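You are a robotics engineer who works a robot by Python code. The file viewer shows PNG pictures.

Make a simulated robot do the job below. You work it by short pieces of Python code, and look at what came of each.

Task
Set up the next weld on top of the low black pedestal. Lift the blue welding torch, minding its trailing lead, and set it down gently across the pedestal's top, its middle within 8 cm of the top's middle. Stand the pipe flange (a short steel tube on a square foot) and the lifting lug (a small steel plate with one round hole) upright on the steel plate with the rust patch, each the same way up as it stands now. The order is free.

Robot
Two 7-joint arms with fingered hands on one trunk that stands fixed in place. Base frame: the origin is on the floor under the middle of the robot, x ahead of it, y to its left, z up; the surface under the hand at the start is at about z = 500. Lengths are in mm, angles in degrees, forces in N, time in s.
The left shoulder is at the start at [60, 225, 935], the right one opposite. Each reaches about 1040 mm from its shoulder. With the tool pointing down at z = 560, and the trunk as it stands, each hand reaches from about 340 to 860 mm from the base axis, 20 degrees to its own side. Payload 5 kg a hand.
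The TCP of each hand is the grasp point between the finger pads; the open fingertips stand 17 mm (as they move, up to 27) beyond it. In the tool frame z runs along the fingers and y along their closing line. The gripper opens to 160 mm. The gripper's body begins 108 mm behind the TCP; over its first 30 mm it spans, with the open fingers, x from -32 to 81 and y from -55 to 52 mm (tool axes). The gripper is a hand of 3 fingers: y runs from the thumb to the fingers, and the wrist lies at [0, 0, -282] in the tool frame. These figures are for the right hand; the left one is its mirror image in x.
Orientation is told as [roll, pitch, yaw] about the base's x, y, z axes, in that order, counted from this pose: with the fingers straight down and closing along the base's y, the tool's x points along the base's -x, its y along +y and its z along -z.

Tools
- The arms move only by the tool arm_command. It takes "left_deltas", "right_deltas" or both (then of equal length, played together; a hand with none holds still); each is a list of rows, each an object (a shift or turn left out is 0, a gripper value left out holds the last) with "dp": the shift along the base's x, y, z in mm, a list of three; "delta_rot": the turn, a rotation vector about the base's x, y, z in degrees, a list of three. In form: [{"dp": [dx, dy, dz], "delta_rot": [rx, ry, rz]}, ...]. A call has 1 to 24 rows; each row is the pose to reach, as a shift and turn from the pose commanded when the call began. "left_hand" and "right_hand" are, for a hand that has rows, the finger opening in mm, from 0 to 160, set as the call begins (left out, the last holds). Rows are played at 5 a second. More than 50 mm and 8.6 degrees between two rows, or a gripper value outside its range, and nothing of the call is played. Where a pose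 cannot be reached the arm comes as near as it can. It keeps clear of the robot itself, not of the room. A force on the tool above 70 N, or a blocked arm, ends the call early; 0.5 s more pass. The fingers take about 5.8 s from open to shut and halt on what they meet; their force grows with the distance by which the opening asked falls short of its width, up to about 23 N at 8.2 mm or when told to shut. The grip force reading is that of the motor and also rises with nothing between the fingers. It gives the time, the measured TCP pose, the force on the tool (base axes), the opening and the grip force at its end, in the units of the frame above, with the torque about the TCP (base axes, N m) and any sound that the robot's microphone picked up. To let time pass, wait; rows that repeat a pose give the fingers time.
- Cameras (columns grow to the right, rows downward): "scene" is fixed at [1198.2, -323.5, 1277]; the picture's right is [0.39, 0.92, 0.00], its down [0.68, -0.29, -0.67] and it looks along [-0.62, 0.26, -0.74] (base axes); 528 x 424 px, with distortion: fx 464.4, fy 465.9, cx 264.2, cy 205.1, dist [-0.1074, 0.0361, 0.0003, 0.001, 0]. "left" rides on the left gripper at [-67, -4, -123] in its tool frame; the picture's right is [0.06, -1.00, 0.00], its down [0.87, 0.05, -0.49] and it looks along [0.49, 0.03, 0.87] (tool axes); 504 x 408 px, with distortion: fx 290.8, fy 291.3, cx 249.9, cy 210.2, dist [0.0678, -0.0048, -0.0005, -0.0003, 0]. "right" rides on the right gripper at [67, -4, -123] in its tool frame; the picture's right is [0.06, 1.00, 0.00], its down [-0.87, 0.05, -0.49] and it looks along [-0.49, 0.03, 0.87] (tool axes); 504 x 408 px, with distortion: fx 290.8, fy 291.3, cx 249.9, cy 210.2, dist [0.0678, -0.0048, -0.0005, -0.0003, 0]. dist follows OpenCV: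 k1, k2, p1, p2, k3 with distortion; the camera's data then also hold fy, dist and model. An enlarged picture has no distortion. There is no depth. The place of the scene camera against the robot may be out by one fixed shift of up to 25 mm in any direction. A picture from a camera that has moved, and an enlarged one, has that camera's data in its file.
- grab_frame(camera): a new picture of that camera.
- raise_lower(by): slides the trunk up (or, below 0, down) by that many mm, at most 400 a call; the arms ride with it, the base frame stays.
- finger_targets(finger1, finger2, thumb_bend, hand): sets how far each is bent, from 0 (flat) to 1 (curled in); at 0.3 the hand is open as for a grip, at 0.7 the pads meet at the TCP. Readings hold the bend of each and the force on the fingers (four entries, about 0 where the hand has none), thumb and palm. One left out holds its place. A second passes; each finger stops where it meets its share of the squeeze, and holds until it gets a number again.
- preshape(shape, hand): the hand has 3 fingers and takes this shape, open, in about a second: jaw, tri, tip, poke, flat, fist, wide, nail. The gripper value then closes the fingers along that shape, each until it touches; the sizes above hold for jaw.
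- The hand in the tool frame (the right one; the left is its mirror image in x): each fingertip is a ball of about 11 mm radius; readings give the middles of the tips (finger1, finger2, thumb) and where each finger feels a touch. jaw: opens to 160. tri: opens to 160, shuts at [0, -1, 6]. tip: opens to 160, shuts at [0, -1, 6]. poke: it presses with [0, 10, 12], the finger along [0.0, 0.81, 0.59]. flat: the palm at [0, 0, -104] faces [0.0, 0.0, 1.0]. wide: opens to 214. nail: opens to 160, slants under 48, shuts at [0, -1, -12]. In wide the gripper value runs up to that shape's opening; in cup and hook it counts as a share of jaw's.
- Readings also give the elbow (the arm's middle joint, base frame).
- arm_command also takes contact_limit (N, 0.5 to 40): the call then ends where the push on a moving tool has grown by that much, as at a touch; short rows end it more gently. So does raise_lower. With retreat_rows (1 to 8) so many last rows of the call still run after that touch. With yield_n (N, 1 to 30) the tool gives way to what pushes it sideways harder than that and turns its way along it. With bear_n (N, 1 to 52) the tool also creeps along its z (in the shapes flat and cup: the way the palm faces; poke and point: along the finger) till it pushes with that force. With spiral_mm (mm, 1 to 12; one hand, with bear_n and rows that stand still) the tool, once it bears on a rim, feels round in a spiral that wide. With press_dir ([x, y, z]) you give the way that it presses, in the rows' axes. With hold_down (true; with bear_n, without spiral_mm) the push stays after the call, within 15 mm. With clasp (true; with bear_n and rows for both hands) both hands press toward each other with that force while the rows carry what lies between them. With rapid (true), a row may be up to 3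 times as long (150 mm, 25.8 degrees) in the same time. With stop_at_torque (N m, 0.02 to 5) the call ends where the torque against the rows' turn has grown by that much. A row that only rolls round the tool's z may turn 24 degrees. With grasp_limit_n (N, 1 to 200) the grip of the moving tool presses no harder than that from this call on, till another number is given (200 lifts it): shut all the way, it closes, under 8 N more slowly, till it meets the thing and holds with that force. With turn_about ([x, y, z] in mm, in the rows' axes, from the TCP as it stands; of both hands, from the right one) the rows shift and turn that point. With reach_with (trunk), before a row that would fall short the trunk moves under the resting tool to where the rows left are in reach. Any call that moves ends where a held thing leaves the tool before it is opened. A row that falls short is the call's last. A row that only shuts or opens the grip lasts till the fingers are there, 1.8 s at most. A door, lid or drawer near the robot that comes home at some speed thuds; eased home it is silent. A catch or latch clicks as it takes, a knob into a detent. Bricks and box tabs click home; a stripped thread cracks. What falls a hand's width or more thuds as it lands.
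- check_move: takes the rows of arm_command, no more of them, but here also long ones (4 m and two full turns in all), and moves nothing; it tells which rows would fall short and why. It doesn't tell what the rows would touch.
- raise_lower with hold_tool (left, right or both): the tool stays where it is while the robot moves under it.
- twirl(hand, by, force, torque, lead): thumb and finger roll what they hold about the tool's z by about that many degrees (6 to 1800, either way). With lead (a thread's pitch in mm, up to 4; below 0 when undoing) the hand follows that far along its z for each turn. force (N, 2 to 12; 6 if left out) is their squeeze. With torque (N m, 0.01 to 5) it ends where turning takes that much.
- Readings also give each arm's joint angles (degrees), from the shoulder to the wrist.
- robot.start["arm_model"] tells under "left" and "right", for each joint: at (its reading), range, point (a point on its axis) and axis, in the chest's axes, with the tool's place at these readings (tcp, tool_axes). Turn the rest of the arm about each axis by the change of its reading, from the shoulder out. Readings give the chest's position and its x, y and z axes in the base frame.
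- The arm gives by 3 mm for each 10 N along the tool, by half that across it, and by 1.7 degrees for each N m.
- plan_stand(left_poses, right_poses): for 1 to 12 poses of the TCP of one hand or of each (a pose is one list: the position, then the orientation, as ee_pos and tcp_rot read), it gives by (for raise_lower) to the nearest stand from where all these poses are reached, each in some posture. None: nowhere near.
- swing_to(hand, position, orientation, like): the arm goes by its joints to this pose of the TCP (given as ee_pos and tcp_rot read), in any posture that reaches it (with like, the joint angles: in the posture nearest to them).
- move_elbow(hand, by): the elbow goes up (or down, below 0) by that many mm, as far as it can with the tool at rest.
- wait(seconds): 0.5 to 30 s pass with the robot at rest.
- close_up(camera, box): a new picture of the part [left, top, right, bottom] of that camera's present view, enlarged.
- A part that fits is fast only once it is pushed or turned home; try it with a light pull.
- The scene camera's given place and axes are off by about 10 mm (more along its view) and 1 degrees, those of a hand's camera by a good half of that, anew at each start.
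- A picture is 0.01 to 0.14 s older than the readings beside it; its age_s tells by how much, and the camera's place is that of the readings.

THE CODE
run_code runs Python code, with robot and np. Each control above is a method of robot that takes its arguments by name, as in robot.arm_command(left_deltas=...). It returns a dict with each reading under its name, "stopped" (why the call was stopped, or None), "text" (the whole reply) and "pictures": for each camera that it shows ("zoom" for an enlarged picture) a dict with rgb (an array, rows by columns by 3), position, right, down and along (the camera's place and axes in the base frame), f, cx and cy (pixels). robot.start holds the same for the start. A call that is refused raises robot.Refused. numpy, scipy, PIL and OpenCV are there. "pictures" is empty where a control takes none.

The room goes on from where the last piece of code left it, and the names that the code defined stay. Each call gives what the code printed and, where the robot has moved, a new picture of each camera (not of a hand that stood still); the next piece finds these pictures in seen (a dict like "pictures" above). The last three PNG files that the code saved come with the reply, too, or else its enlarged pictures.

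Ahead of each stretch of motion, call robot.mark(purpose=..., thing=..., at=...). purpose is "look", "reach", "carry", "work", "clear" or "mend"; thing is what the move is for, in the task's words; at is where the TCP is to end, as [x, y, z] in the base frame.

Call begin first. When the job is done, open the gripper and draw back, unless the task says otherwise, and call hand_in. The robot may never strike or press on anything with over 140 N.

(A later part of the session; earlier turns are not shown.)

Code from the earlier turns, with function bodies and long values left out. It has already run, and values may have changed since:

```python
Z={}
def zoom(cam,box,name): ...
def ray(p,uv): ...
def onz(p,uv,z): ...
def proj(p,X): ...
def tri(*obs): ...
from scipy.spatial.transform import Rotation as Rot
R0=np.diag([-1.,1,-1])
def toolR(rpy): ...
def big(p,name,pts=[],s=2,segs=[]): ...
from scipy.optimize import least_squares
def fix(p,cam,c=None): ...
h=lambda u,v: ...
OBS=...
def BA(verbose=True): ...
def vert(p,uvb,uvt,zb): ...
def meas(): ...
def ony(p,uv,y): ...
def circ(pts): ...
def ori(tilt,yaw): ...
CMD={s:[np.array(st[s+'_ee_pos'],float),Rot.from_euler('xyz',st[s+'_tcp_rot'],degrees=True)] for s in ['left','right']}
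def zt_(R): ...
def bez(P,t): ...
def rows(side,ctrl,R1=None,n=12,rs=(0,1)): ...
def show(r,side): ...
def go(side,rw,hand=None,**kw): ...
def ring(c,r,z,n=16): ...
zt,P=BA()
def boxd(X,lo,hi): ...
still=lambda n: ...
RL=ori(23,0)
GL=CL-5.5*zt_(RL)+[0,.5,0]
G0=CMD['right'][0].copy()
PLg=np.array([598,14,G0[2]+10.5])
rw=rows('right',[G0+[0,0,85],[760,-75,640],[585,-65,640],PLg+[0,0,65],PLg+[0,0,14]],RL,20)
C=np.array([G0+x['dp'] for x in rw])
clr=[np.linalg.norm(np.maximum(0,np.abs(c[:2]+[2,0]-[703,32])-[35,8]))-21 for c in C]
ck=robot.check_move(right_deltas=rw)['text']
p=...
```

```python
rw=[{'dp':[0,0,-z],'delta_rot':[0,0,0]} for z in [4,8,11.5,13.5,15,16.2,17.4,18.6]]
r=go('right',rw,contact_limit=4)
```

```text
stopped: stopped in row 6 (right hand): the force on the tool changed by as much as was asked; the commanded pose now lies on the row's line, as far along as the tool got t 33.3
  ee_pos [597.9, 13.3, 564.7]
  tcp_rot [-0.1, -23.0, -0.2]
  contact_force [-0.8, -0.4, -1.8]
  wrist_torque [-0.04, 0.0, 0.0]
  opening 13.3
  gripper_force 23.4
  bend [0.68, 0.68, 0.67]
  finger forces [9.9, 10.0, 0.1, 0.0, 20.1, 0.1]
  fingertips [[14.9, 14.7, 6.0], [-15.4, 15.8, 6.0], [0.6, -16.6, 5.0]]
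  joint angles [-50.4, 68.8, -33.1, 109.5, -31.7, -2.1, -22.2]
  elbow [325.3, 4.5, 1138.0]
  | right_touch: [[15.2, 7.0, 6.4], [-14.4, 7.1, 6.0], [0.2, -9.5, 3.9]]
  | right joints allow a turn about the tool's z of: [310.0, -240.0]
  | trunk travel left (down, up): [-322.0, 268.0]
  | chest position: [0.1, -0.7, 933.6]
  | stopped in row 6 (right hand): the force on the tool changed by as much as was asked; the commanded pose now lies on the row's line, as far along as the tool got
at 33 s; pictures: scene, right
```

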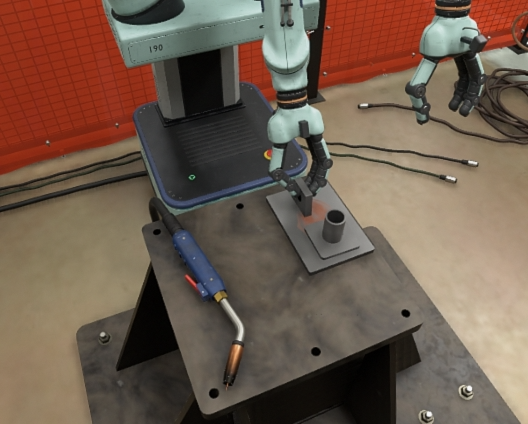

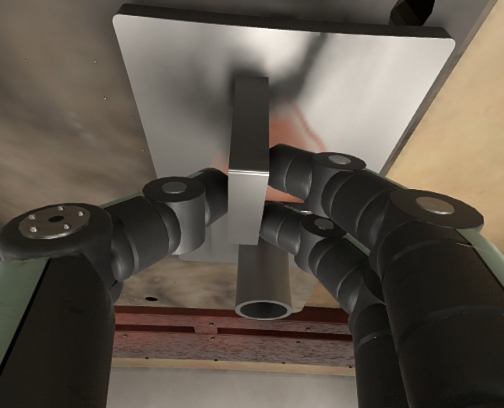

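```python
ax=(P['sF']-P['sR']);ax[2]=0;ax/=np.linalg.norm(ax);yawT=np.degrees(np.arctan2(ax[1],ax[0]))
GT=P['sR']+49*ax;GT[2]=521;RT=ori(0,yawT);print(GT,yawT)
p0=CMD['right'][0].copy()
robot.mark(purpose='clear',thing='lifting lug',at=(p0+[0,0,60]).tolist())
r=go('right',[{'dp':[0,0,-.4],'delta_rot':[0,0,0]}]*6,hand=66)
if r['right_opening']>38:
    pre=GT+[0,0,70]
    rw=rows('right',[p0+[-5,0,100],p0+[0,-20,110],pre+[0,0,110],pre],RT,18,rs=(.15,.9))
    print(np.array([CMD['right'][0]+x['dp'] for x in rw]))
    ck=robot.check_move(right_deltas=rw)['text'];print(ck)
    if 'every row' in ck:
        robot.mark(purpose='reach',thing='blue welding torch',at=GT.tolist())
        r=go('right',rw)
p=zoom('scene',[255,165,385,285],'c5');big(p,'c5')
```

```text
[ 653.  -245.7  521. ] 10.020932343667676
stopped: None t 36.0
  ee_pos [598.0, 13.4, 564.5]
  tcp_rot [-0.2, -23.0, -0.2]
  contact_force [-0.9, -0.2, 0.1]
  wrist_torque [0.0, -0.03, 0.02]
  opening 65.4
  gripper_force 0.1
  bend [0.54, 0.54, 0.53]
  finger forces [0.0, 0.1, 0.0, 0.0, 0.0, 0.0]
  fingertips [[14.4, 43.4, 5.8], [-15.0, 43.3, 6.3], [0.1, -44.1, 3.3]]
  joint angles [-50.4, 68.9, -33.1, 109.5, -31.6, -2.2, -22.2]
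  elbow [321.1, 2.1, 1138.4]
  | right joints allow a turn about the tool's z of: [310.0, -240.0]
  | trunk travel left (down, up): [-322.0, 268.0]
  | chest position: [-0.0, -0.7, 933.6]
[[ 597.8   13.3  567.1]
 [ 597.4   13.2  575.4]
 [ 596.9   12.5  588.9]
 [ 596.6   10.   607.1]
 [ 597.6    1.9  628.2]
 [ 600.9  -15.9  647. ]
 [ 606.4  -41.6  659.4]
 [ 613.   -71.1  666.1]
 [ 620.  -102.2  668.6]
 [ 627.1 -133.3  667.6]
 [ 634.  -163.2  663.3]
 [ 640.3 -190.5  655.6]
 [ 645.6 -213.7  644.4]
 [ 649.6 -230.8  630.2]
 [ 651.9 -240.8  614.9]
 [ 652.8 -244.8  602. ]
 [ 653.  -245.7  593.8]
 [ 653.  -245.7  591. ]]
every row is in reach
right fingertips at the last pose, as now bent (base frame): [[630.0, -207.0, 585.0], [660.0, -201.0, 585.0], [661.0, -290.0, 587.0]]
stopped: None t 39.9
  ee_pos [652.3, -246.4, 591.1]
  tcp_rot [0.2, 0.1, 10.5]
  contact_force [-0.3, 0.1, 0.3]
  wrist_torque [0.0, -0.01, -0.03]
  opening 65.5
  gripper_force 0.0
  bend [0.54, 0.54, 0.53]
  finger forces [0.0, 0.0, 0.0, 0.0, 0.1, 0.0]
  fingertips [[14.4, 43.4, 5.8], [-15.0, 43.3, 6.3], [0.1, -44.1, 3.3]]
  joint angles [2.5, 53.9, -2.2, 88.3, -40.9, 46.9, -94.0]
  elbow [407.8, -309.9, 1118.5]
  | right joints allow a turn about the tool's z of: [350.0, -90.0]
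  | trunk travel left (down, up): [-322.0, 268.0]
  | chest position: [-0.0, -0.8, 933.6]
c5 (425, 528, 3) {'position': array([1198.2, -323.5, 1277. ]), 'right': array([0.4, 0.9, 0. ]), 'down': array([ 0.7, -0.3, -0.7]), 'along': array([-0.6,  0.3, -0.7]), 'f': 1635.4, 'cx': 65.5, 'cy': 141.8, 'age_s': 0.106}
at 40 s; pictures: scene, right, c5.png
```

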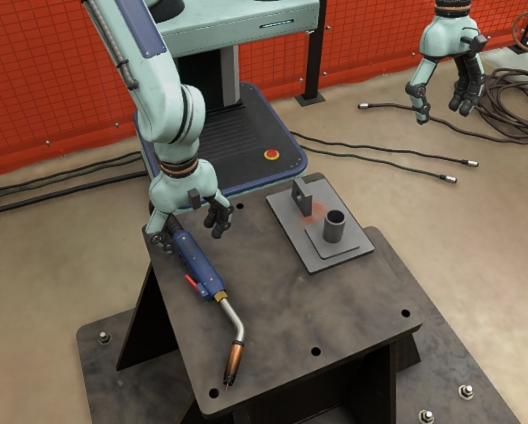

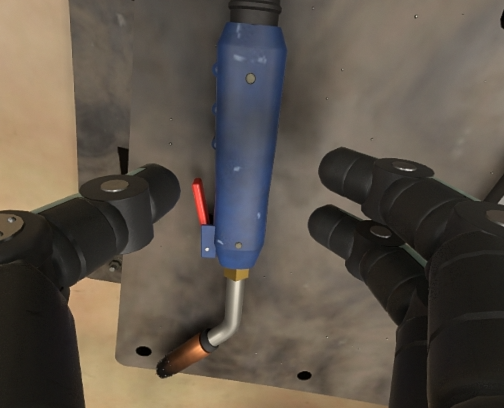

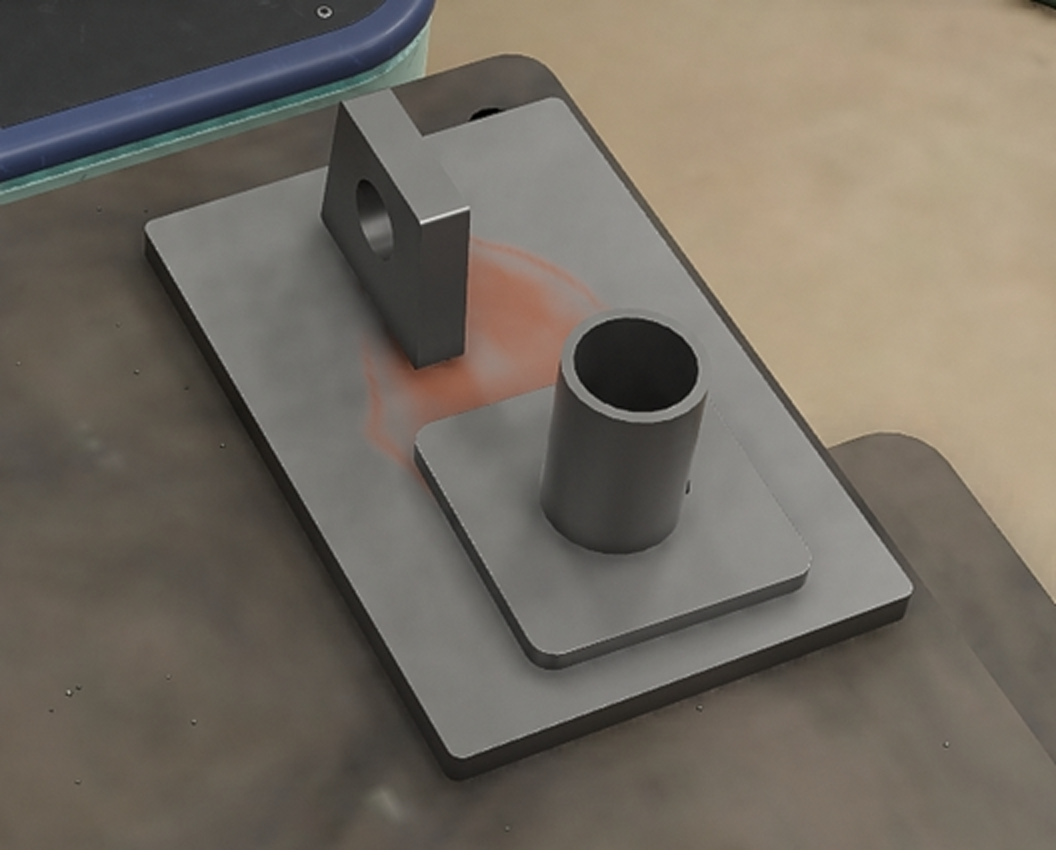

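```python
p=zoom('right',[130,50,370,270],'r_d');q=fix(p,'right')
M=RT.as_matrix()@R0
pts=[]
for c in [[15,31,6],[-15,31,6],[0,-32,5],[0,-44,5]]:
    X=GT+M@np.array(c);pts+=ring(X,12,X[2],14)
big(q,'r_d',pts+[P['sR'],P['sF'],P['pin']])
```

```text
r_d (408, 504, 3) {'position': array([ 587.3, -262.9,  714.3]), 'right': array([-0.2,  1. ,  0. ]), 'down': array([0.8, 0.2, 0.5]), 'along': array([ 0.5,  0.1, -0.9]), 'f': 548.8, 'cx': 251.6, 'cy': 295.8, 'age_s': 0.106}
at 40 s; pictures: r_d.png
```

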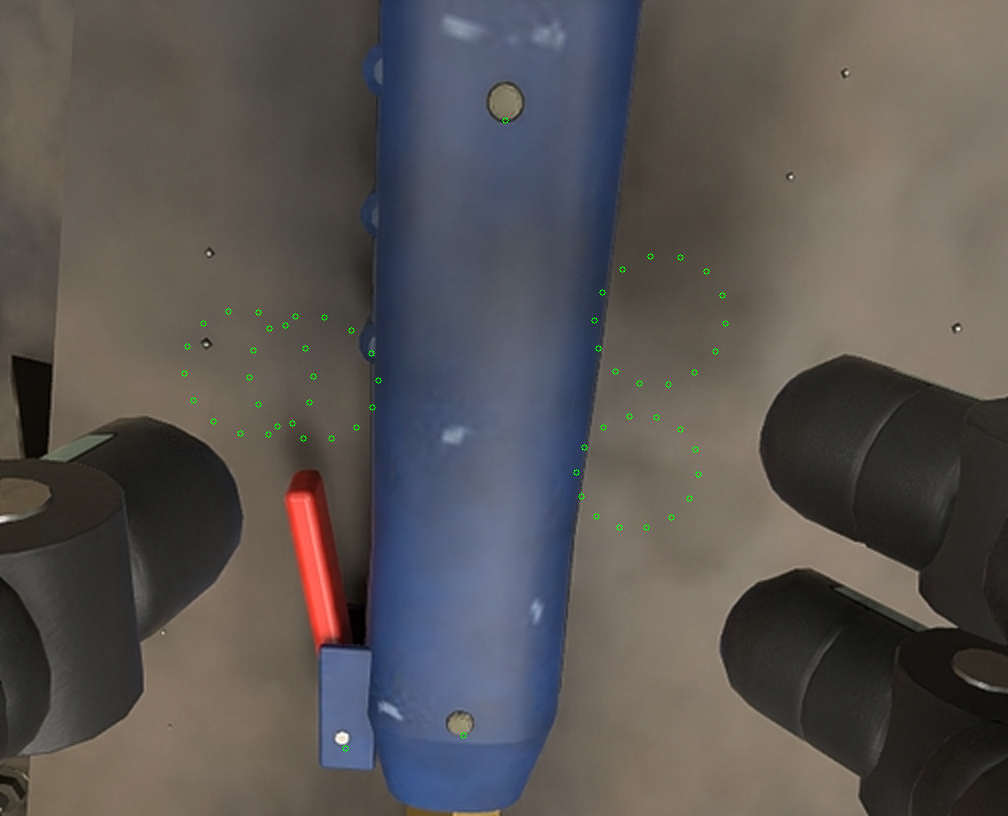

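```python
OBS['sR'][1].append(('right',Z['r_d'],h(505,102)));OBS['sF'][1].append(('right',Z['r_d'],h(459.5,723)));OBS['pin'][1].append(('right',Z['r_d'],h(342,738)))
OBS['sp2'][1]
OBS['hFM'][1].append(('right',Z['r_c'],h(197,153)))
zt,P=BA(False);print(zt,P['sR'],P['sF'])
GT=GT-4*ax;GT[2]=zt+20.7
robot.mark(purpose='reach',thing='blue welding torch',at=GT.tolist())
r=go('right',rows('right',[GT+[.3,.8,0]],RT,8))
if not r['stopped'] and abs(r['right_contact_force'][2])<4:
    r=go('right',still(1),hand=0)
p=zoom('scene',[125,185,265,315],'c6');big(p,'c6')
```

```text
500.1424932471032 [ 603.3 -255.2  533.6] [ 717.6 -235.6  534.7]
stopped: None t 41.9
  ee_pos [647.0, -247.5, 521.0]
  tcp_rot [0.2, 0.1, 10.5]
  contact_force [-0.7, -0.2, -0.1]
  wrist_torque [-0.04, -0.04, -0.01]
  opening 65.5
  gripper_force 0.2
  bend [0.54, 0.54, 0.53]
  finger forces [0.0, 0.0, 0.0, 0.0, 0.0, 0.0]
  fingertips [[14.4, 43.4, 5.8], [-15.0, 43.3, 6.3], [0.1, -44.1, 3.3]]
  joint angles [4.2, 60.9, -3.3, 86.7, -41.2, 40.1, -90.6]
  elbow [429.6, -308.7, 1075.5]
  | right joints allow a turn about the tool's z of: [340.0, -90.0]
  | trunk travel left (down, up): [-322.0, 268.0]
  | chest position: [-0.0, -0.8, 933.6]
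stopped: None t 43.9
  ee_pos [647.1, -247.0, 520.7]
  tcp_rot [0.2, 0.0, 10.5]
  contact_force [-0.2, 0.3, -0.4]
  wrist_torque [0.04, -0.01, 0.01]
  opening 40.1
  gripper_force 23.3
  bend [0.62, 0.62, 0.59]
  finger forces [9.7, 9.9, 0.0, 0.0, 19.3, 0.1]
  fingertips [[14.6, 26.3, 6.8], [-14.3, 25.5, 6.1], [0.2, -33.5, 3.3]]
  joint angles [4.2, 60.9, -3.3, 86.7, -41.2, 40.1, -90.5]
  elbow [429.6, -308.7, 1075.5]
  | right_touch: [[14.7, 18.8, 6.3], [-14.9, 18.6, 6.3], [-0.7, -23.3, 4.6]]
  | right joints allow a turn about the tool's z of: [340.0, -90.0]
  | trunk travel left (down, up): [-322.0, 268.0]
  | chest position: [-0.0, -0.8, 933.6]
c6 (425, 528, 3) {'position': array([1198.2, -323.5, 1277. ]), 'right': array([0.4, 0.9, 0. ]), 'down': array([ 0.7, -0.3, -0.7]), 'along': array([-0.6,  0.3, -0.7]), 'f': 1500.6, 'cx': 491.2, 'cy': 65.4, 'age_s': 0.094}
at 44 s; pictures: scene, right, c6.png
```

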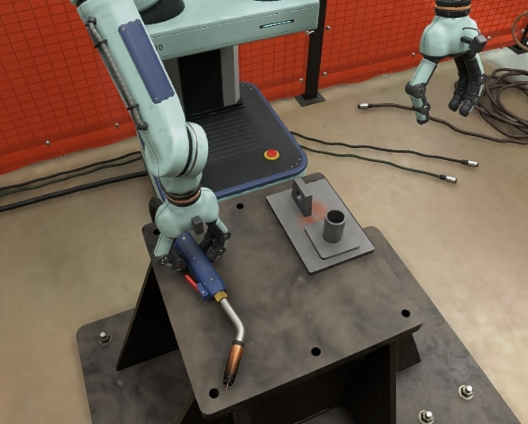

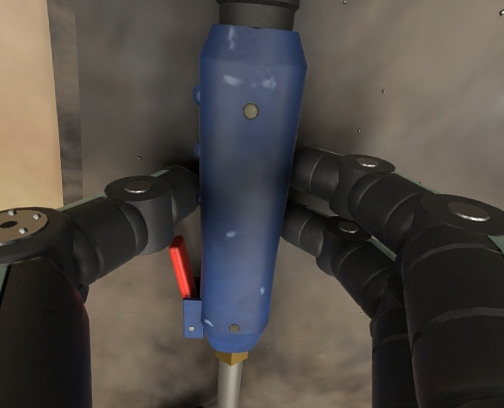

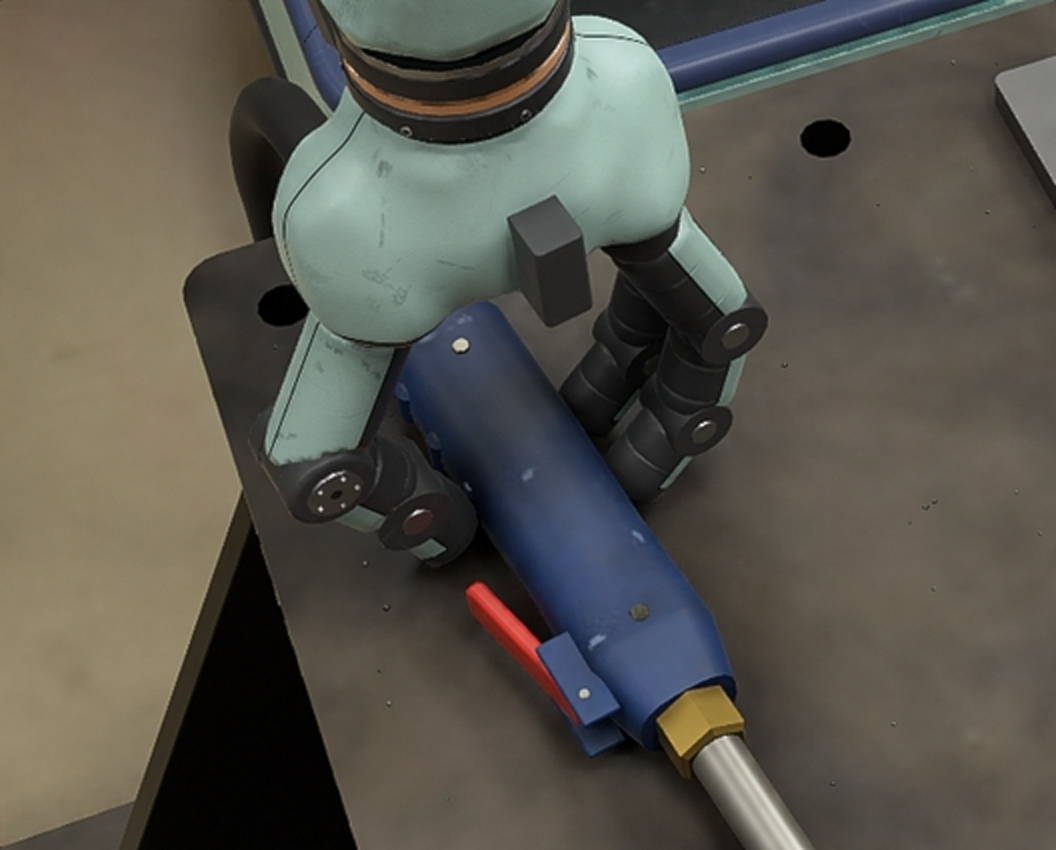

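```python
T0=CMD['right'][0].copy()
PT=T0+[18,120,0]
robot.mark(purpose='carry',thing='blue welding torch',at=PT.tolist())
r=go('right',rows('right',[T0+[0,0,30]],None,7))
p=zoom('scene',[105,165,305,405],'c7');big(p,'c7')
```

```text
stopped: None t 45.6
  ee_pos [648.2, -245.0, 551.8]
  tcp_rot [0.2, -0.2, 10.4]
  contact_force [-0.5, 0.1, -9.5]
  wrist_torque [0.09, -0.16, 0.02]
  opening 39.4
  gripper_force 22.9
  bend [0.62, 0.62, 0.59]
  finger forces [8.7, 10.6, 0.1, 0.0, 19.2, 0.0]
  fingertips [[14.6, 26.3, 6.8], [-14.3, 25.5, 6.1], [0.2, -33.5, 3.3]]
  joint angles [3.6, 57.4, -2.7, 88.3, -41.2, 42.2, -91.5]
  elbow [415.1, -312.5, 1097.8]
  | right_touch: [[15.0, 18.6, 5.6], [-15.4, 18.3, 5.1], [-0.9, -23.7, 4.1]]
  | right joints allow a turn about the tool's z of: [350.0, -90.0]
  | trunk travel left (down, up): [-322.0, 268.0]
  | chest position: [0.4, -1.0, 933.6]
c7 (425, 528, 3) {'position': array([1198.2, -323.5, 1277. ]), 'right': array([0.4, 0.9, 0. ]), 'down': array([ 0.7, -0.3, -0.7]), 'along': array([-0.6,  0.3, -0.7]), 'f': 801.7, 'cx': 370.1, 'cy': 69.9, 'age_s': 0.099}
at 46 s; pictures: scene, right, c7.png
```

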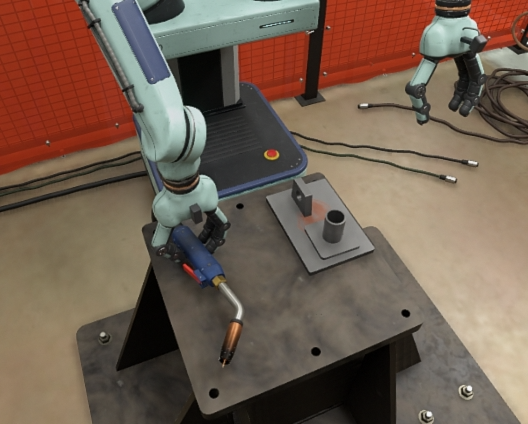

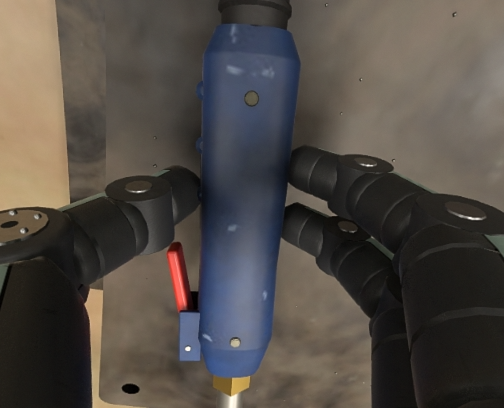

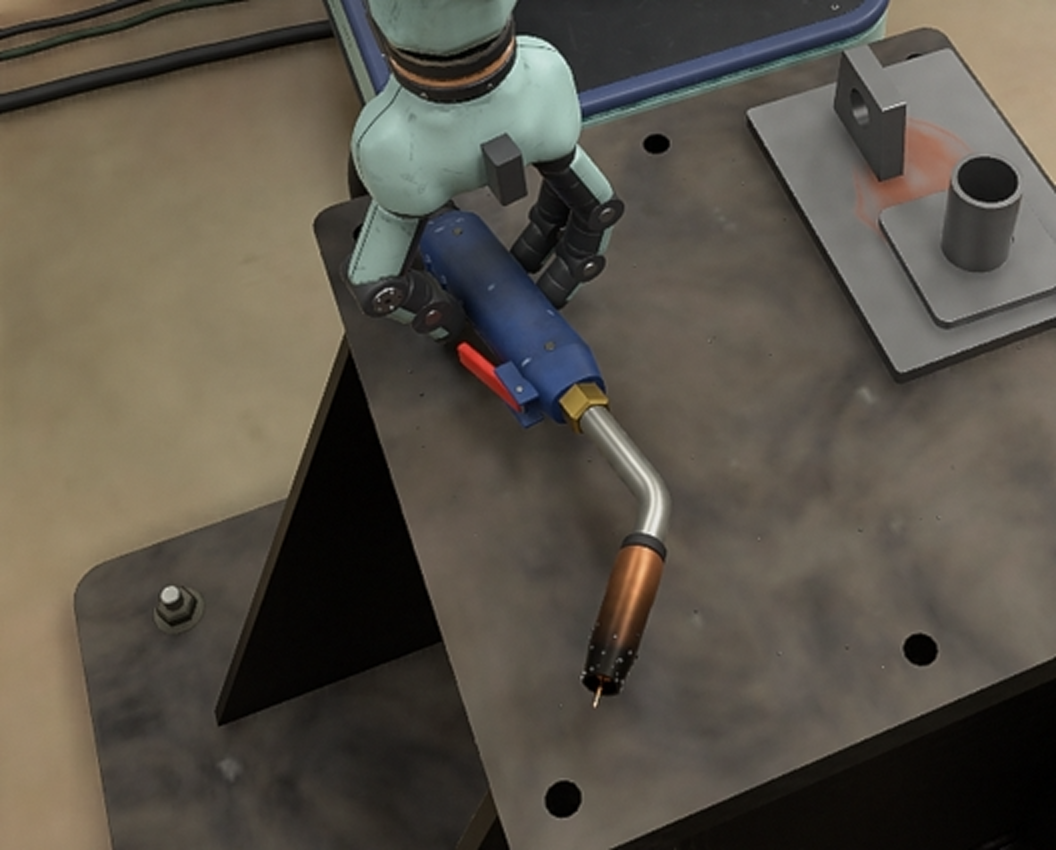

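```python
rp=fix(robot.grab_frame(camera='right')['pictures']['right'],'right');C7=fix(Z['c7'],'scene')
a,e1=tri((C7,h(458,231)),(rp,(251.5,98.5)));b,e2=tri((C7,h(549,346)),(rp,(235,342.5)));c,e3=tri((C7,h(519.5,389)),(rp,(188,349)))
print(a,b,c,e1,e2,e3,np.degrees(np.arcsin((b-a)[2]/np.linalg.norm(b-a))))
p=zoom('scene',[125,165,215,255],'c8');big(p,'c8')
p=robot.grab_frame(camera='left')['pictures']['left'];big(p,'l8')
```

```text
[ 602.9 -254.6  555.5] [ 715.  -235.1  580.4] [ 731.5 -257.1  576.2] [0.20401238488660745, 0.2040123848865746] [0.538280853601684, 0.5382808536016509] [0.3109449416528498, 0.3109449416527633] 12.299056129551323
c8 (425, 528, 3) {'position': array([1198.2, -323.5, 1277. ]), 'right': array([0.4, 0.9, 0. ]), 'down': array([ 0.7, -0.3, -0.7]), 'along': array([-0.6,  0.3, -0.7]), 'f': 2173.7, 'cx': 708.9, 'cy': 189.3, 'age_s': 0.109}
at 46 s; pictures: c8.png, l8.png
```

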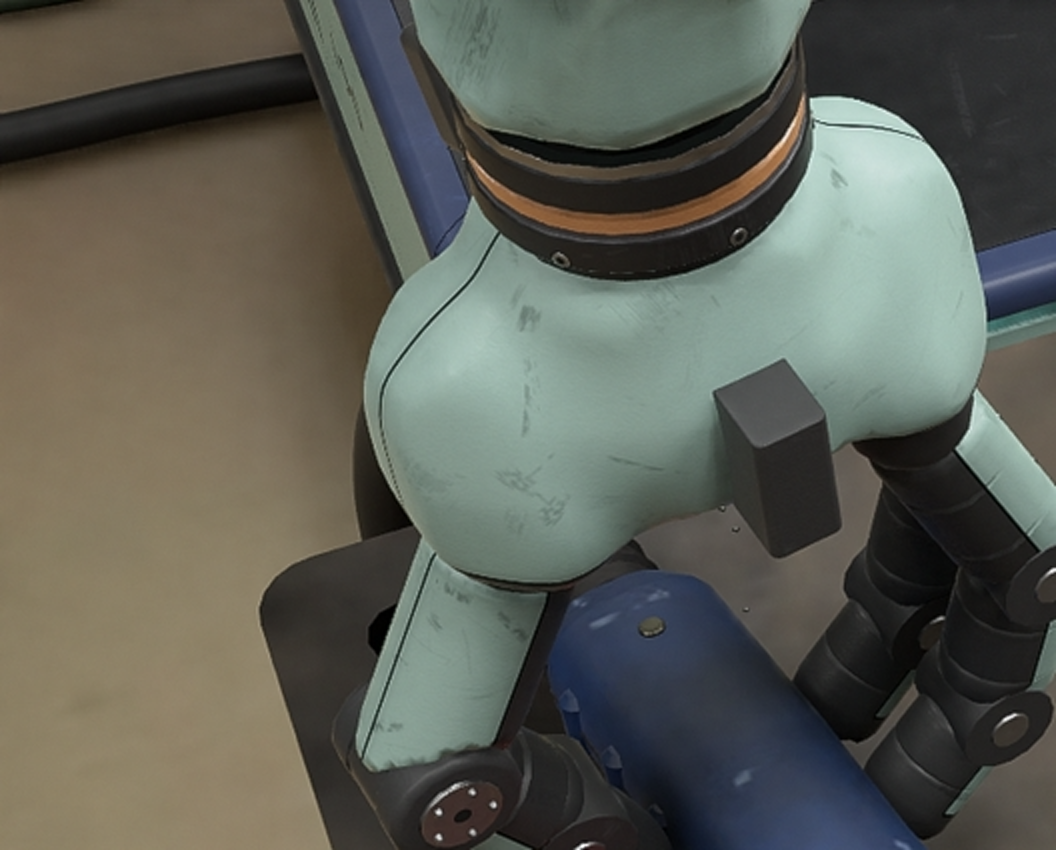

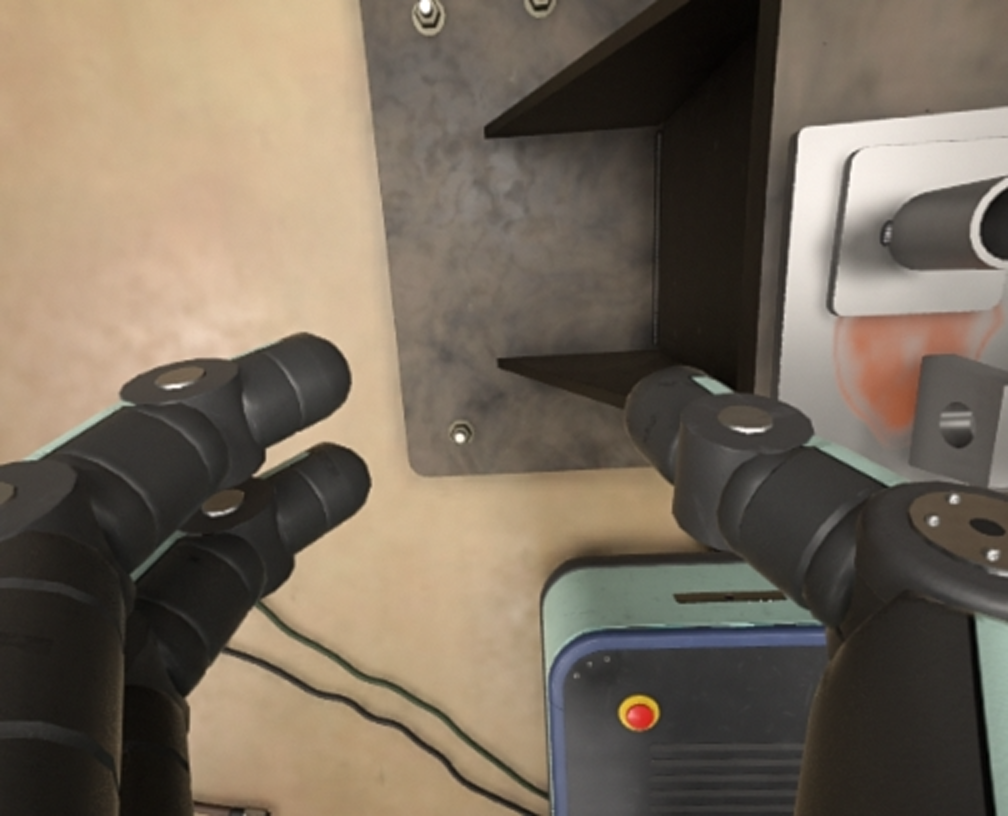

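```python
names=['sR','sF','pin','wire'];X0=np.array([P[n] for n in names]);print(X0)
uvS=np.array([h(458,231),h(549,346),h(519.5,389),h(595.5,707)]);uvR=np.array([(251.5,98.5),(235,342.5),(188,349)])
# bias of the hand camera from the picture before the lift
Rb=toolR([.2,0,10.5]);Ra=toolR(r['right_tcp_rot']);pa=np.array(r['right_ee_pos']);pb=np.array([647.1,-247,520.7])
bias=proj(rp,(X0[:3]-pb)@Rb@Ra.T+pa)-np.array([(251,111),(234,328),(192,328)]);print(bias)
c0=np.array([647,-247,517.])
T=lambda x,X:Rot.from_rotvec(x[3:],degrees=True).apply(X-c0)+c0+x[:3]
s=least_squares(lambda x:np.r_[(proj(C7,T(x,X0))-uvS).ravel(),(proj(rp,T(x,X0[:3]))-bias-uvR).ravel()],[0,0,30,0,-10,0]);print(s.x,s.fun)
for sx in [-20,-28,-88,-98]:
    X=P['sR']+sx*ax;X[2]=503;print(sx,T(s.x,X)-X)
p=zoom('right',[150,0,350,120],'r_e');big(p,'r_e')
```

```text
[[ 603.3 -255.2  533.6]
 [ 717.6 -235.6  534.7]
 [ 732.5 -258.1  527.5]
 [ 917.6 -281.7  518.6]]
[[ 3.1 -3.6]
 [ 2.2 -4.3]
 [ 2.  -3.6]]
[  0.8   1.7  30.8   0.6 -11.2   0.1] [ 0.6 -1.   1.1 -0.9  0.6 -0.9 -0.4 -0.5 -0.8  1.  -0.4  0.1 -0.2 -1.3]
-20 [ 4.8  1.7 18.7]
-28 [ 4.9  1.7 17.1]
-88 [6.1 1.6 5.6]
-98 [6.3 1.6 3.7]
r_e (408, 504, 3) {'position': array([ 584.2, -263.1,  675. ]), 'right': array([-0.2,  1. ,  0. ]), 'down': array([0.8, 0.2, 0.5]), 'along': array([ 0.5,  0.1, -0.9]), 'f': 743.2, 'cx': 251.6, 'cy': 522.5, 'age_s': 0.109}
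at 46 s; pictures: r_e.png
```

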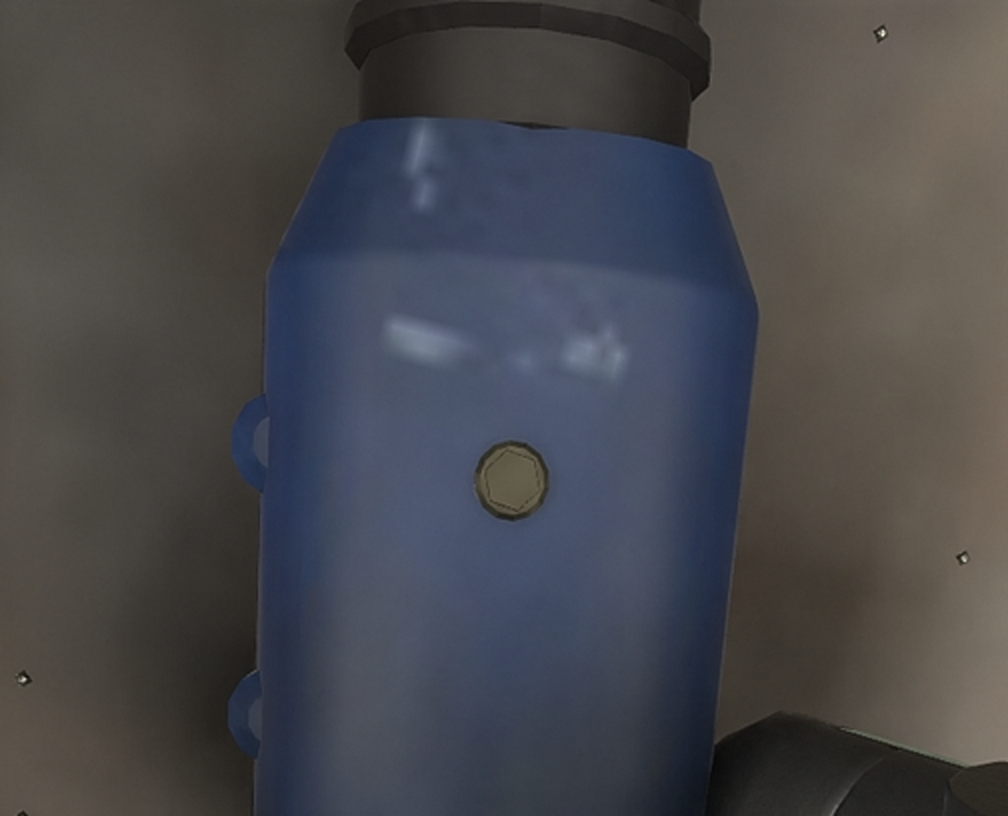

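```python
p0=CMD['right'][0].copy()
r=go('right',rows('right',[p0+[0,2,25],p0+[2,20,32]],None,8))
p=zoom('scene',[105,150,305,390],'c9');big(p,'c9')
```

```text
stopped: None t 47.5
  ee_pos [651.2, -227.1, 582.9]
  tcp_rot [0.2, -0.1, 10.4]
  contact_force [-0.5, 0.3, -10.0]
  wrist_torque [0.08, -0.17, 0.0]
  opening 39.3
  gripper_force 22.5
  bend [0.62, 0.62, 0.59]
  finger forces [8.9, 10.3, 0.0, 0.1, 18.5, 0.1]
  fingertips [[14.6, 26.3, 6.8], [-14.3, 25.5, 6.1], [0.2, -33.5, 3.3]]
  joint angles [1.1, 55.0, -2.2, 88.9, -41.1, 45.3, -91.2]
  elbow [410.8, -300.1, 1115.5]
  | right_touch: [[15.8, 18.0, 5.3], [-15.5, 18.1, 5.0], [0.7, -23.9, 4.9]]
  | right joints allow a turn about the tool's z of: [350.0, -90.0]
  | trunk travel left (down, up): [-322.0, 268.0]
  | chest position: [0.5, -0.9, 933.6]
c9 (425, 528, 3) {'position': array([1198.2, -323.5, 1277. ]), 'right': array([0.4, 0.9, 0. ]), 'down': array([ 0.7, -0.3, -0.7]), 'along': array([-0.6,  0.3, -0.7]), 'f': 803.9, 'cx': 370.1, 'cy': 96.5, 'age_s': 0.117}
at 48 s; pictures: scene, right, c9.png
```

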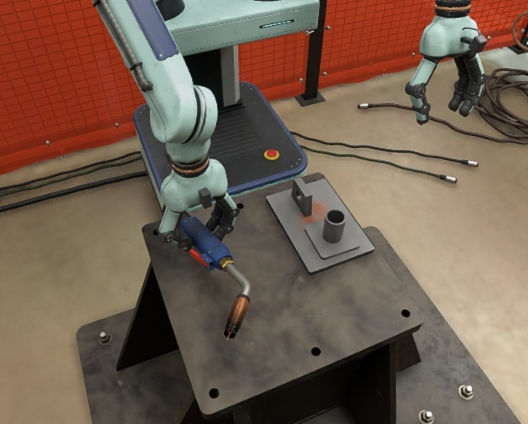

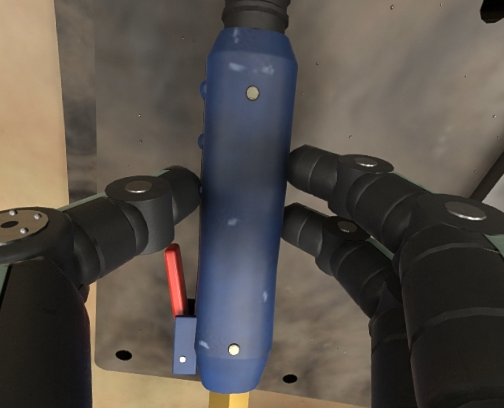

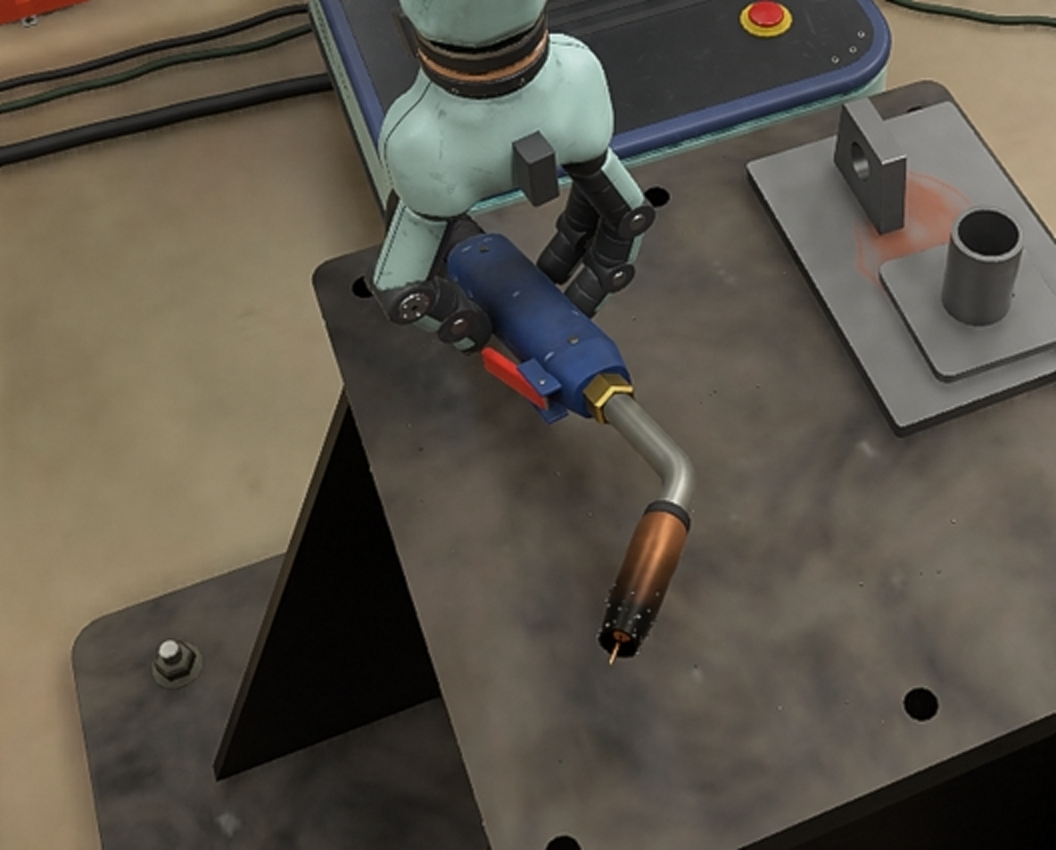

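```python
def fitT(pic,uvS,uvR):
    rp=fix(robot.grab_frame(camera='right')['pictures']['right'],'right');C=fix(pic,'scene')
    uvS=np.array([h(*u) for u in uvS]);uvR=np.array(uvR)
    s=least_squares(lambda x:np.r_[(proj(C,T(x,X0))-uvS).ravel(),(proj(rp,T(x,X0[:3]))-bias-uvR).ravel()],[0,20,30,0,-10,0]);print(s.x,s.fun)
    for sx in [-20,-88,-98,-185]:
        X=P['sR']+sx*ax;X[2]=503;print(sx,T(s.x,X))
    return s.x
x=fitT(Z['c9'],[(484,249),(573,341),(542,382),(612,661)],[(252,93),(234,350),(182.5,359.5)])
```

```text
[  2.4  21.5  60.2   0.7 -19.1  -0.8] [ 2.6 -1.1  2.3 -1.4  1.8 -1.3  0.4 -0.1 -0.7  0.3 -1.5 -0.6 -1.4 -0.7]
-20 [ 593.9 -236.   543.1]
-88 [ 530.5 -246.9  521. ]
-98 [ 521.2 -248.5  517.8]
-185 [ 440.1 -262.3  489.5]
at 48 s; pictures: none, as the robot has not moved
```

```python
p0=CMD['right'][0].copy();PT=T0+[22,128,0]
robot.mark(purpose='carry',thing='blue welding torch',at=PT.tolist())
r=go('right',rows('right',[p0+[6,35,8],PT+[0,-10,72],PT+[0,0,48]],None,15))
p=zoom('scene',[160,130,370,380],'c10');big(p,'c10')
```

```text
stopped: None t 50.8
  ee_pos [671.9, -118.5, 570.1]
  tcp_rot [0.2, 0.0, 10.2]
  contact_force [-0.6, 0.0, -9.0]
  wrist_torque [-0.07, -0.01, 0.13]
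  opening 39.6
  gripper_force 22.7
  bend [0.62, 0.62, 0.59]
  finger forces [11.0, 9.2, 0.0, 0.0, 20.3, 0.0]
  fingertips [[15.2, 26.4, 6.2], [-14.3, 25.5, 6.1], [0.2, -33.5, 3.3]]
  joint angles [-7.6, 62.9, -1.6, 81.0, -40.8, 49.0, -84.3]
  elbow [432.2, -231.2, 1088.9]
  | right_touch: [[15.3, 17.5, 4.9], [-15.3, 19.4, 5.5], [0.0, -25.1, 5.3]]
  | right joints allow a turn about the tool's z of: [330.0, -100.0]
  | trunk travel left (down, up): [-322.0, 268.0]
  | chest position: [0.4, -0.9, 933.6]
c10 (425, 528, 3) {'position': array([1198.2, -323.5, 1277. ]), 'right': array([0.4, 0.9, 0. ]), 'down': array([ 0.7, -0.3, -0.7]), 'along': array([-0.6,  0.3, -0.7]), 'f': 778.8, 'cx': 262.7, 'cy': 126.6, 'age_s': 0.107}
at 51 s; pictures: scene, right, c10.png
```

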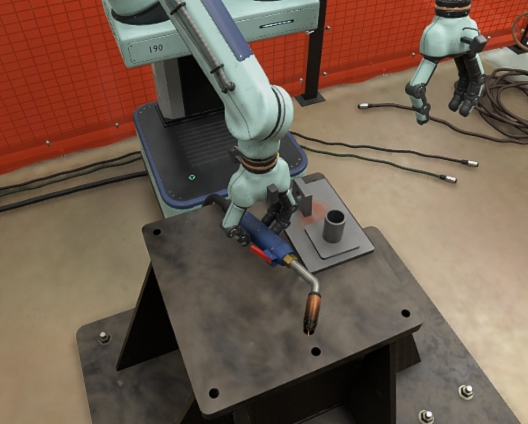

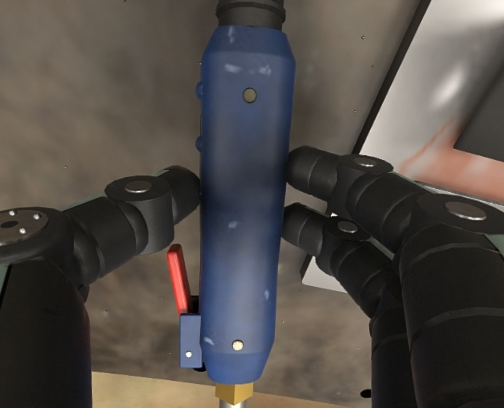

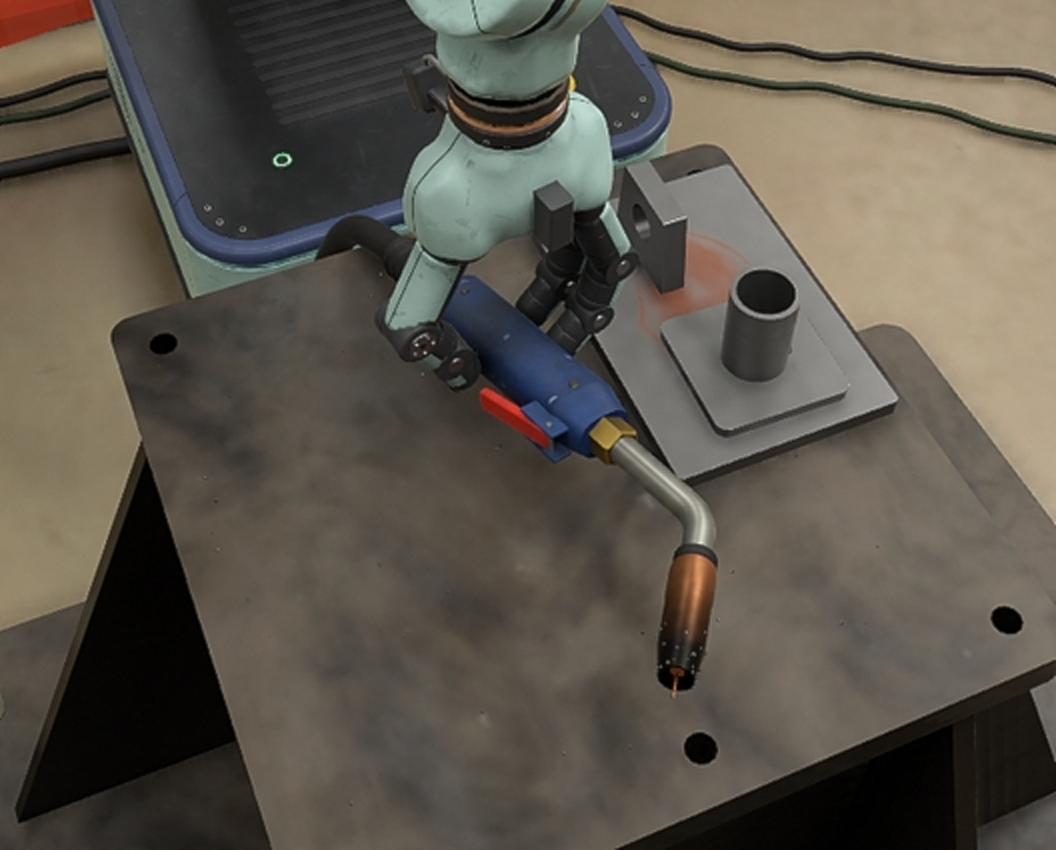

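```python
rw=[{'dp':[0,0,-z],'delta_rot':[0,0,0]} for z in [3,7.5,12.5,17.5,22.5,27.5,32,36,39.5,42.5,44.5,46,47.2,48.4,49.6,50.8]]
r=go('right',rw,contact_limit=10)
p=zoom('scene',[180,160,370,380],'c11');big(p,'c11')
```

```text
stopped: stopped in row 15 (right hand): the force on the tool changed by as much as was asked; the commanded pose now lies on the row's line, as far along as the tool got t 54.3
  ee_pos [672.9, -118.6, 526.4]
  tcp_rot [0.2, 0.0, 10.4]
  contact_force [1.2, -0.7, -2.2]
  wrist_torque [0.06, 0.16, 0.13]
  opening 40.1
  gripper_force 22.5
  bend [0.63, 0.62, 0.59]
  finger forces [11.2, 9.5, 0.0, 0.1, 21.1, 0.0]
  fingertips [[15.1, 25.9, 4.6], [-14.3, 25.5, 6.1], [-0.6, -34.0, 4.1]]
  joint angles [-6.4, 67.5, -1.9, 78.9, -41.0, 45.9, -83.2]
  elbow [444.4, -228.6, 1056.6]
  | right_touch: [[15.2, 17.8, 4.0], [-15.0, 19.0, 5.7], [0.3, -25.0, 5.2]]
  | right joints allow a turn about the tool's z of: [330.0, -100.0]
  | trunk travel left (down, up): [-322.0, 268.0]
  | chest position: [0.2, -0.8, 933.5]
  | stopped in row 15 (right hand): the force on the tool changed by as much as was asked; the commanded pose now lies on the row's line, as far along as the tool got
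c11 (425, 528, 3) {'position': array([1198.2, -323.5, 1277. ]), 'right': array([0.4, 0.9, 0. ]), 'down': array([ 0.7, -0.3, -0.7]), 'along': array([-0.6,  0.3, -0.7]), 'f': 885.3, 'cx': 243.0, 'cy': 86.1, 'age_s': 0.107}
at 54 s; pictures: scene, right, c11.png
```

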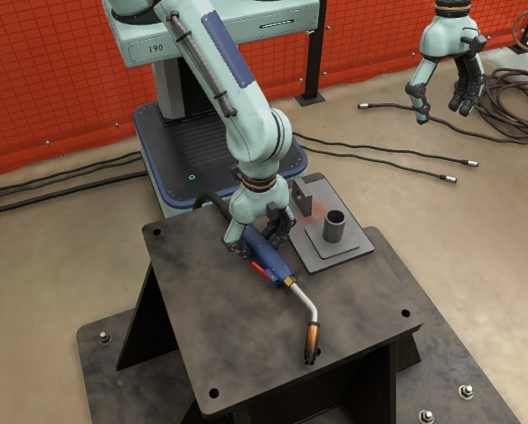

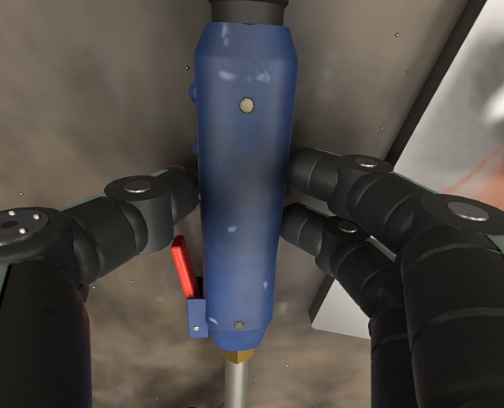

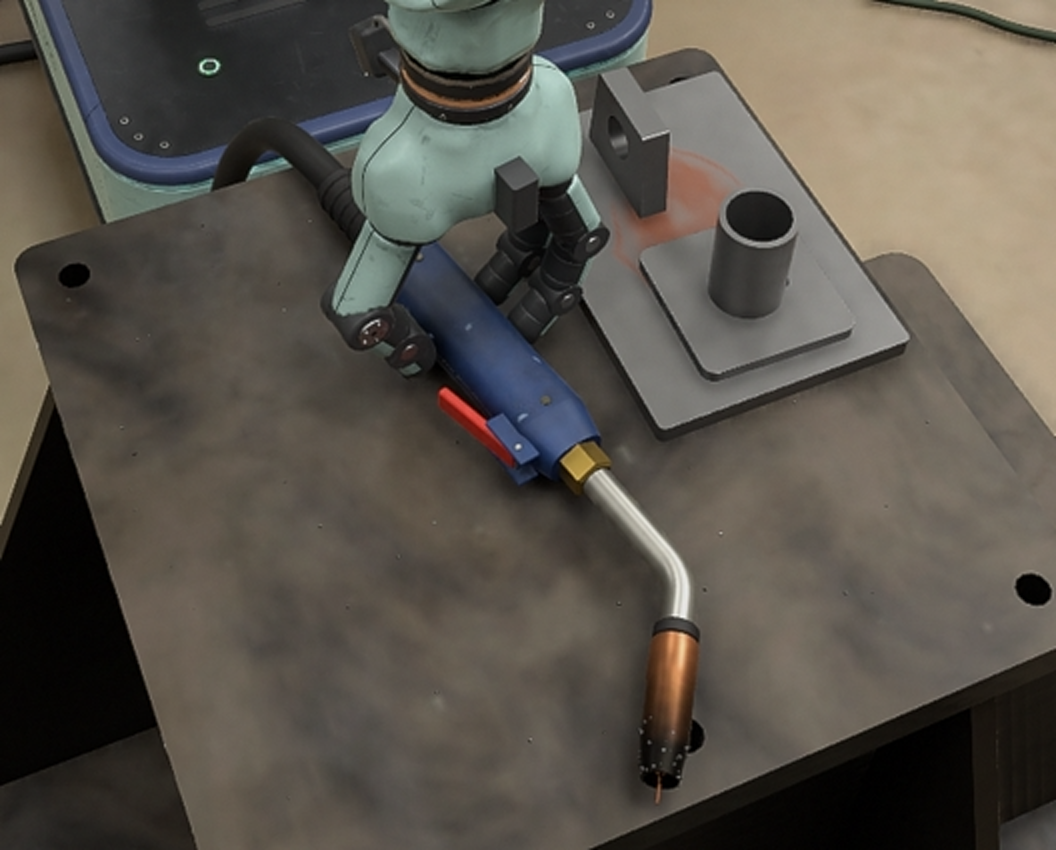

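```python
x=fitT(Z['c11'],[(419,257),(545.5,400),(517.5,446.5),(657.5,800)],[(246.5,105),(238.5,324.5),(196,329)])
print(T(x,X0))
```

```text
[ 23.1 128.    1.6  -3.3  -2.4   1.9] [ 0.6 -0.1  1.  -0.2  0.9 -0.7 -0.2 -0.2 -0.3  0.1 -0.5 -0.  -0.5 -0.5]
-20 [ 607.8 -133.6  502.8]
-88 [ 541.3 -147.7  500.8]
-98 [ 531.5 -149.8  500.5]
-185 [ 446.4 -167.9  497.9]
[[ 626.  -127.7  533.9]
 [ 739.5 -104.1  538.4]
 [ 755.4 -126.5  533.2]
 [ 941.4 -144.2  533.1]]
at 54 s; pictures: none, as the robot has not moved
```

```python
rw=[{'dp':[0,0,-z],'delta_rot':[0,0,0]} for z in [.8,1.6,2.3,2.8]]
r=go('right',rw,contact_limit=12)
p=zoom('scene',[180,160,370,380],'c12');big(p,'c12')
```

```text
stopped: None t 55.4
  ee_pos [672.7, -118.4, 525.1]
  tcp_rot [0.2, -0.1, 10.5]
  contact_force [3.4, -1.1, 0.1]
  wrist_torque [0.09, 0.17, 0.13]
  opening 40.1
  gripper_force 23.4
  bend [0.63, 0.62, 0.59]
  finger forces [11.1, 9.2, 0.0, 0.1, 22.1, 0.0]
  fingertips [[15.0, 24.7, 4.4], [-14.3, 25.5, 6.1], [-0.6, -34.0, 4.1]]
  joint angles [-6.4, 67.6, -1.9, 78.8, -41.0, 45.6, -83.1]
  elbow [444.9, -226.2, 1057.7]
  | right_touch: [[14.1, 17.1, 3.5], [-14.8, 18.2, 5.8], [-0.4, -25.5, 5.4]]
  | right joints allow a turn about the tool's z of: [330.0, -100.0]
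  | trunk travel left (down, up): [-322.0, 268.0]
  | chest position: [0.1, -0.8, 933.6]
c12 (425, 528, 3) {'position': array([1198.2, -323.5, 1277. ]), 'right': array([0.4, 0.9, 0. ]), 'down': array([ 0.7, -0.3, -0.7]), 'along': array([-0.6,  0.3, -0.7]), 'f': 885.3, 'cx': 243.0, 'cy': 86.1, 'age_s': 0.104}
at 55 s; pictures: scene, c12.png
```

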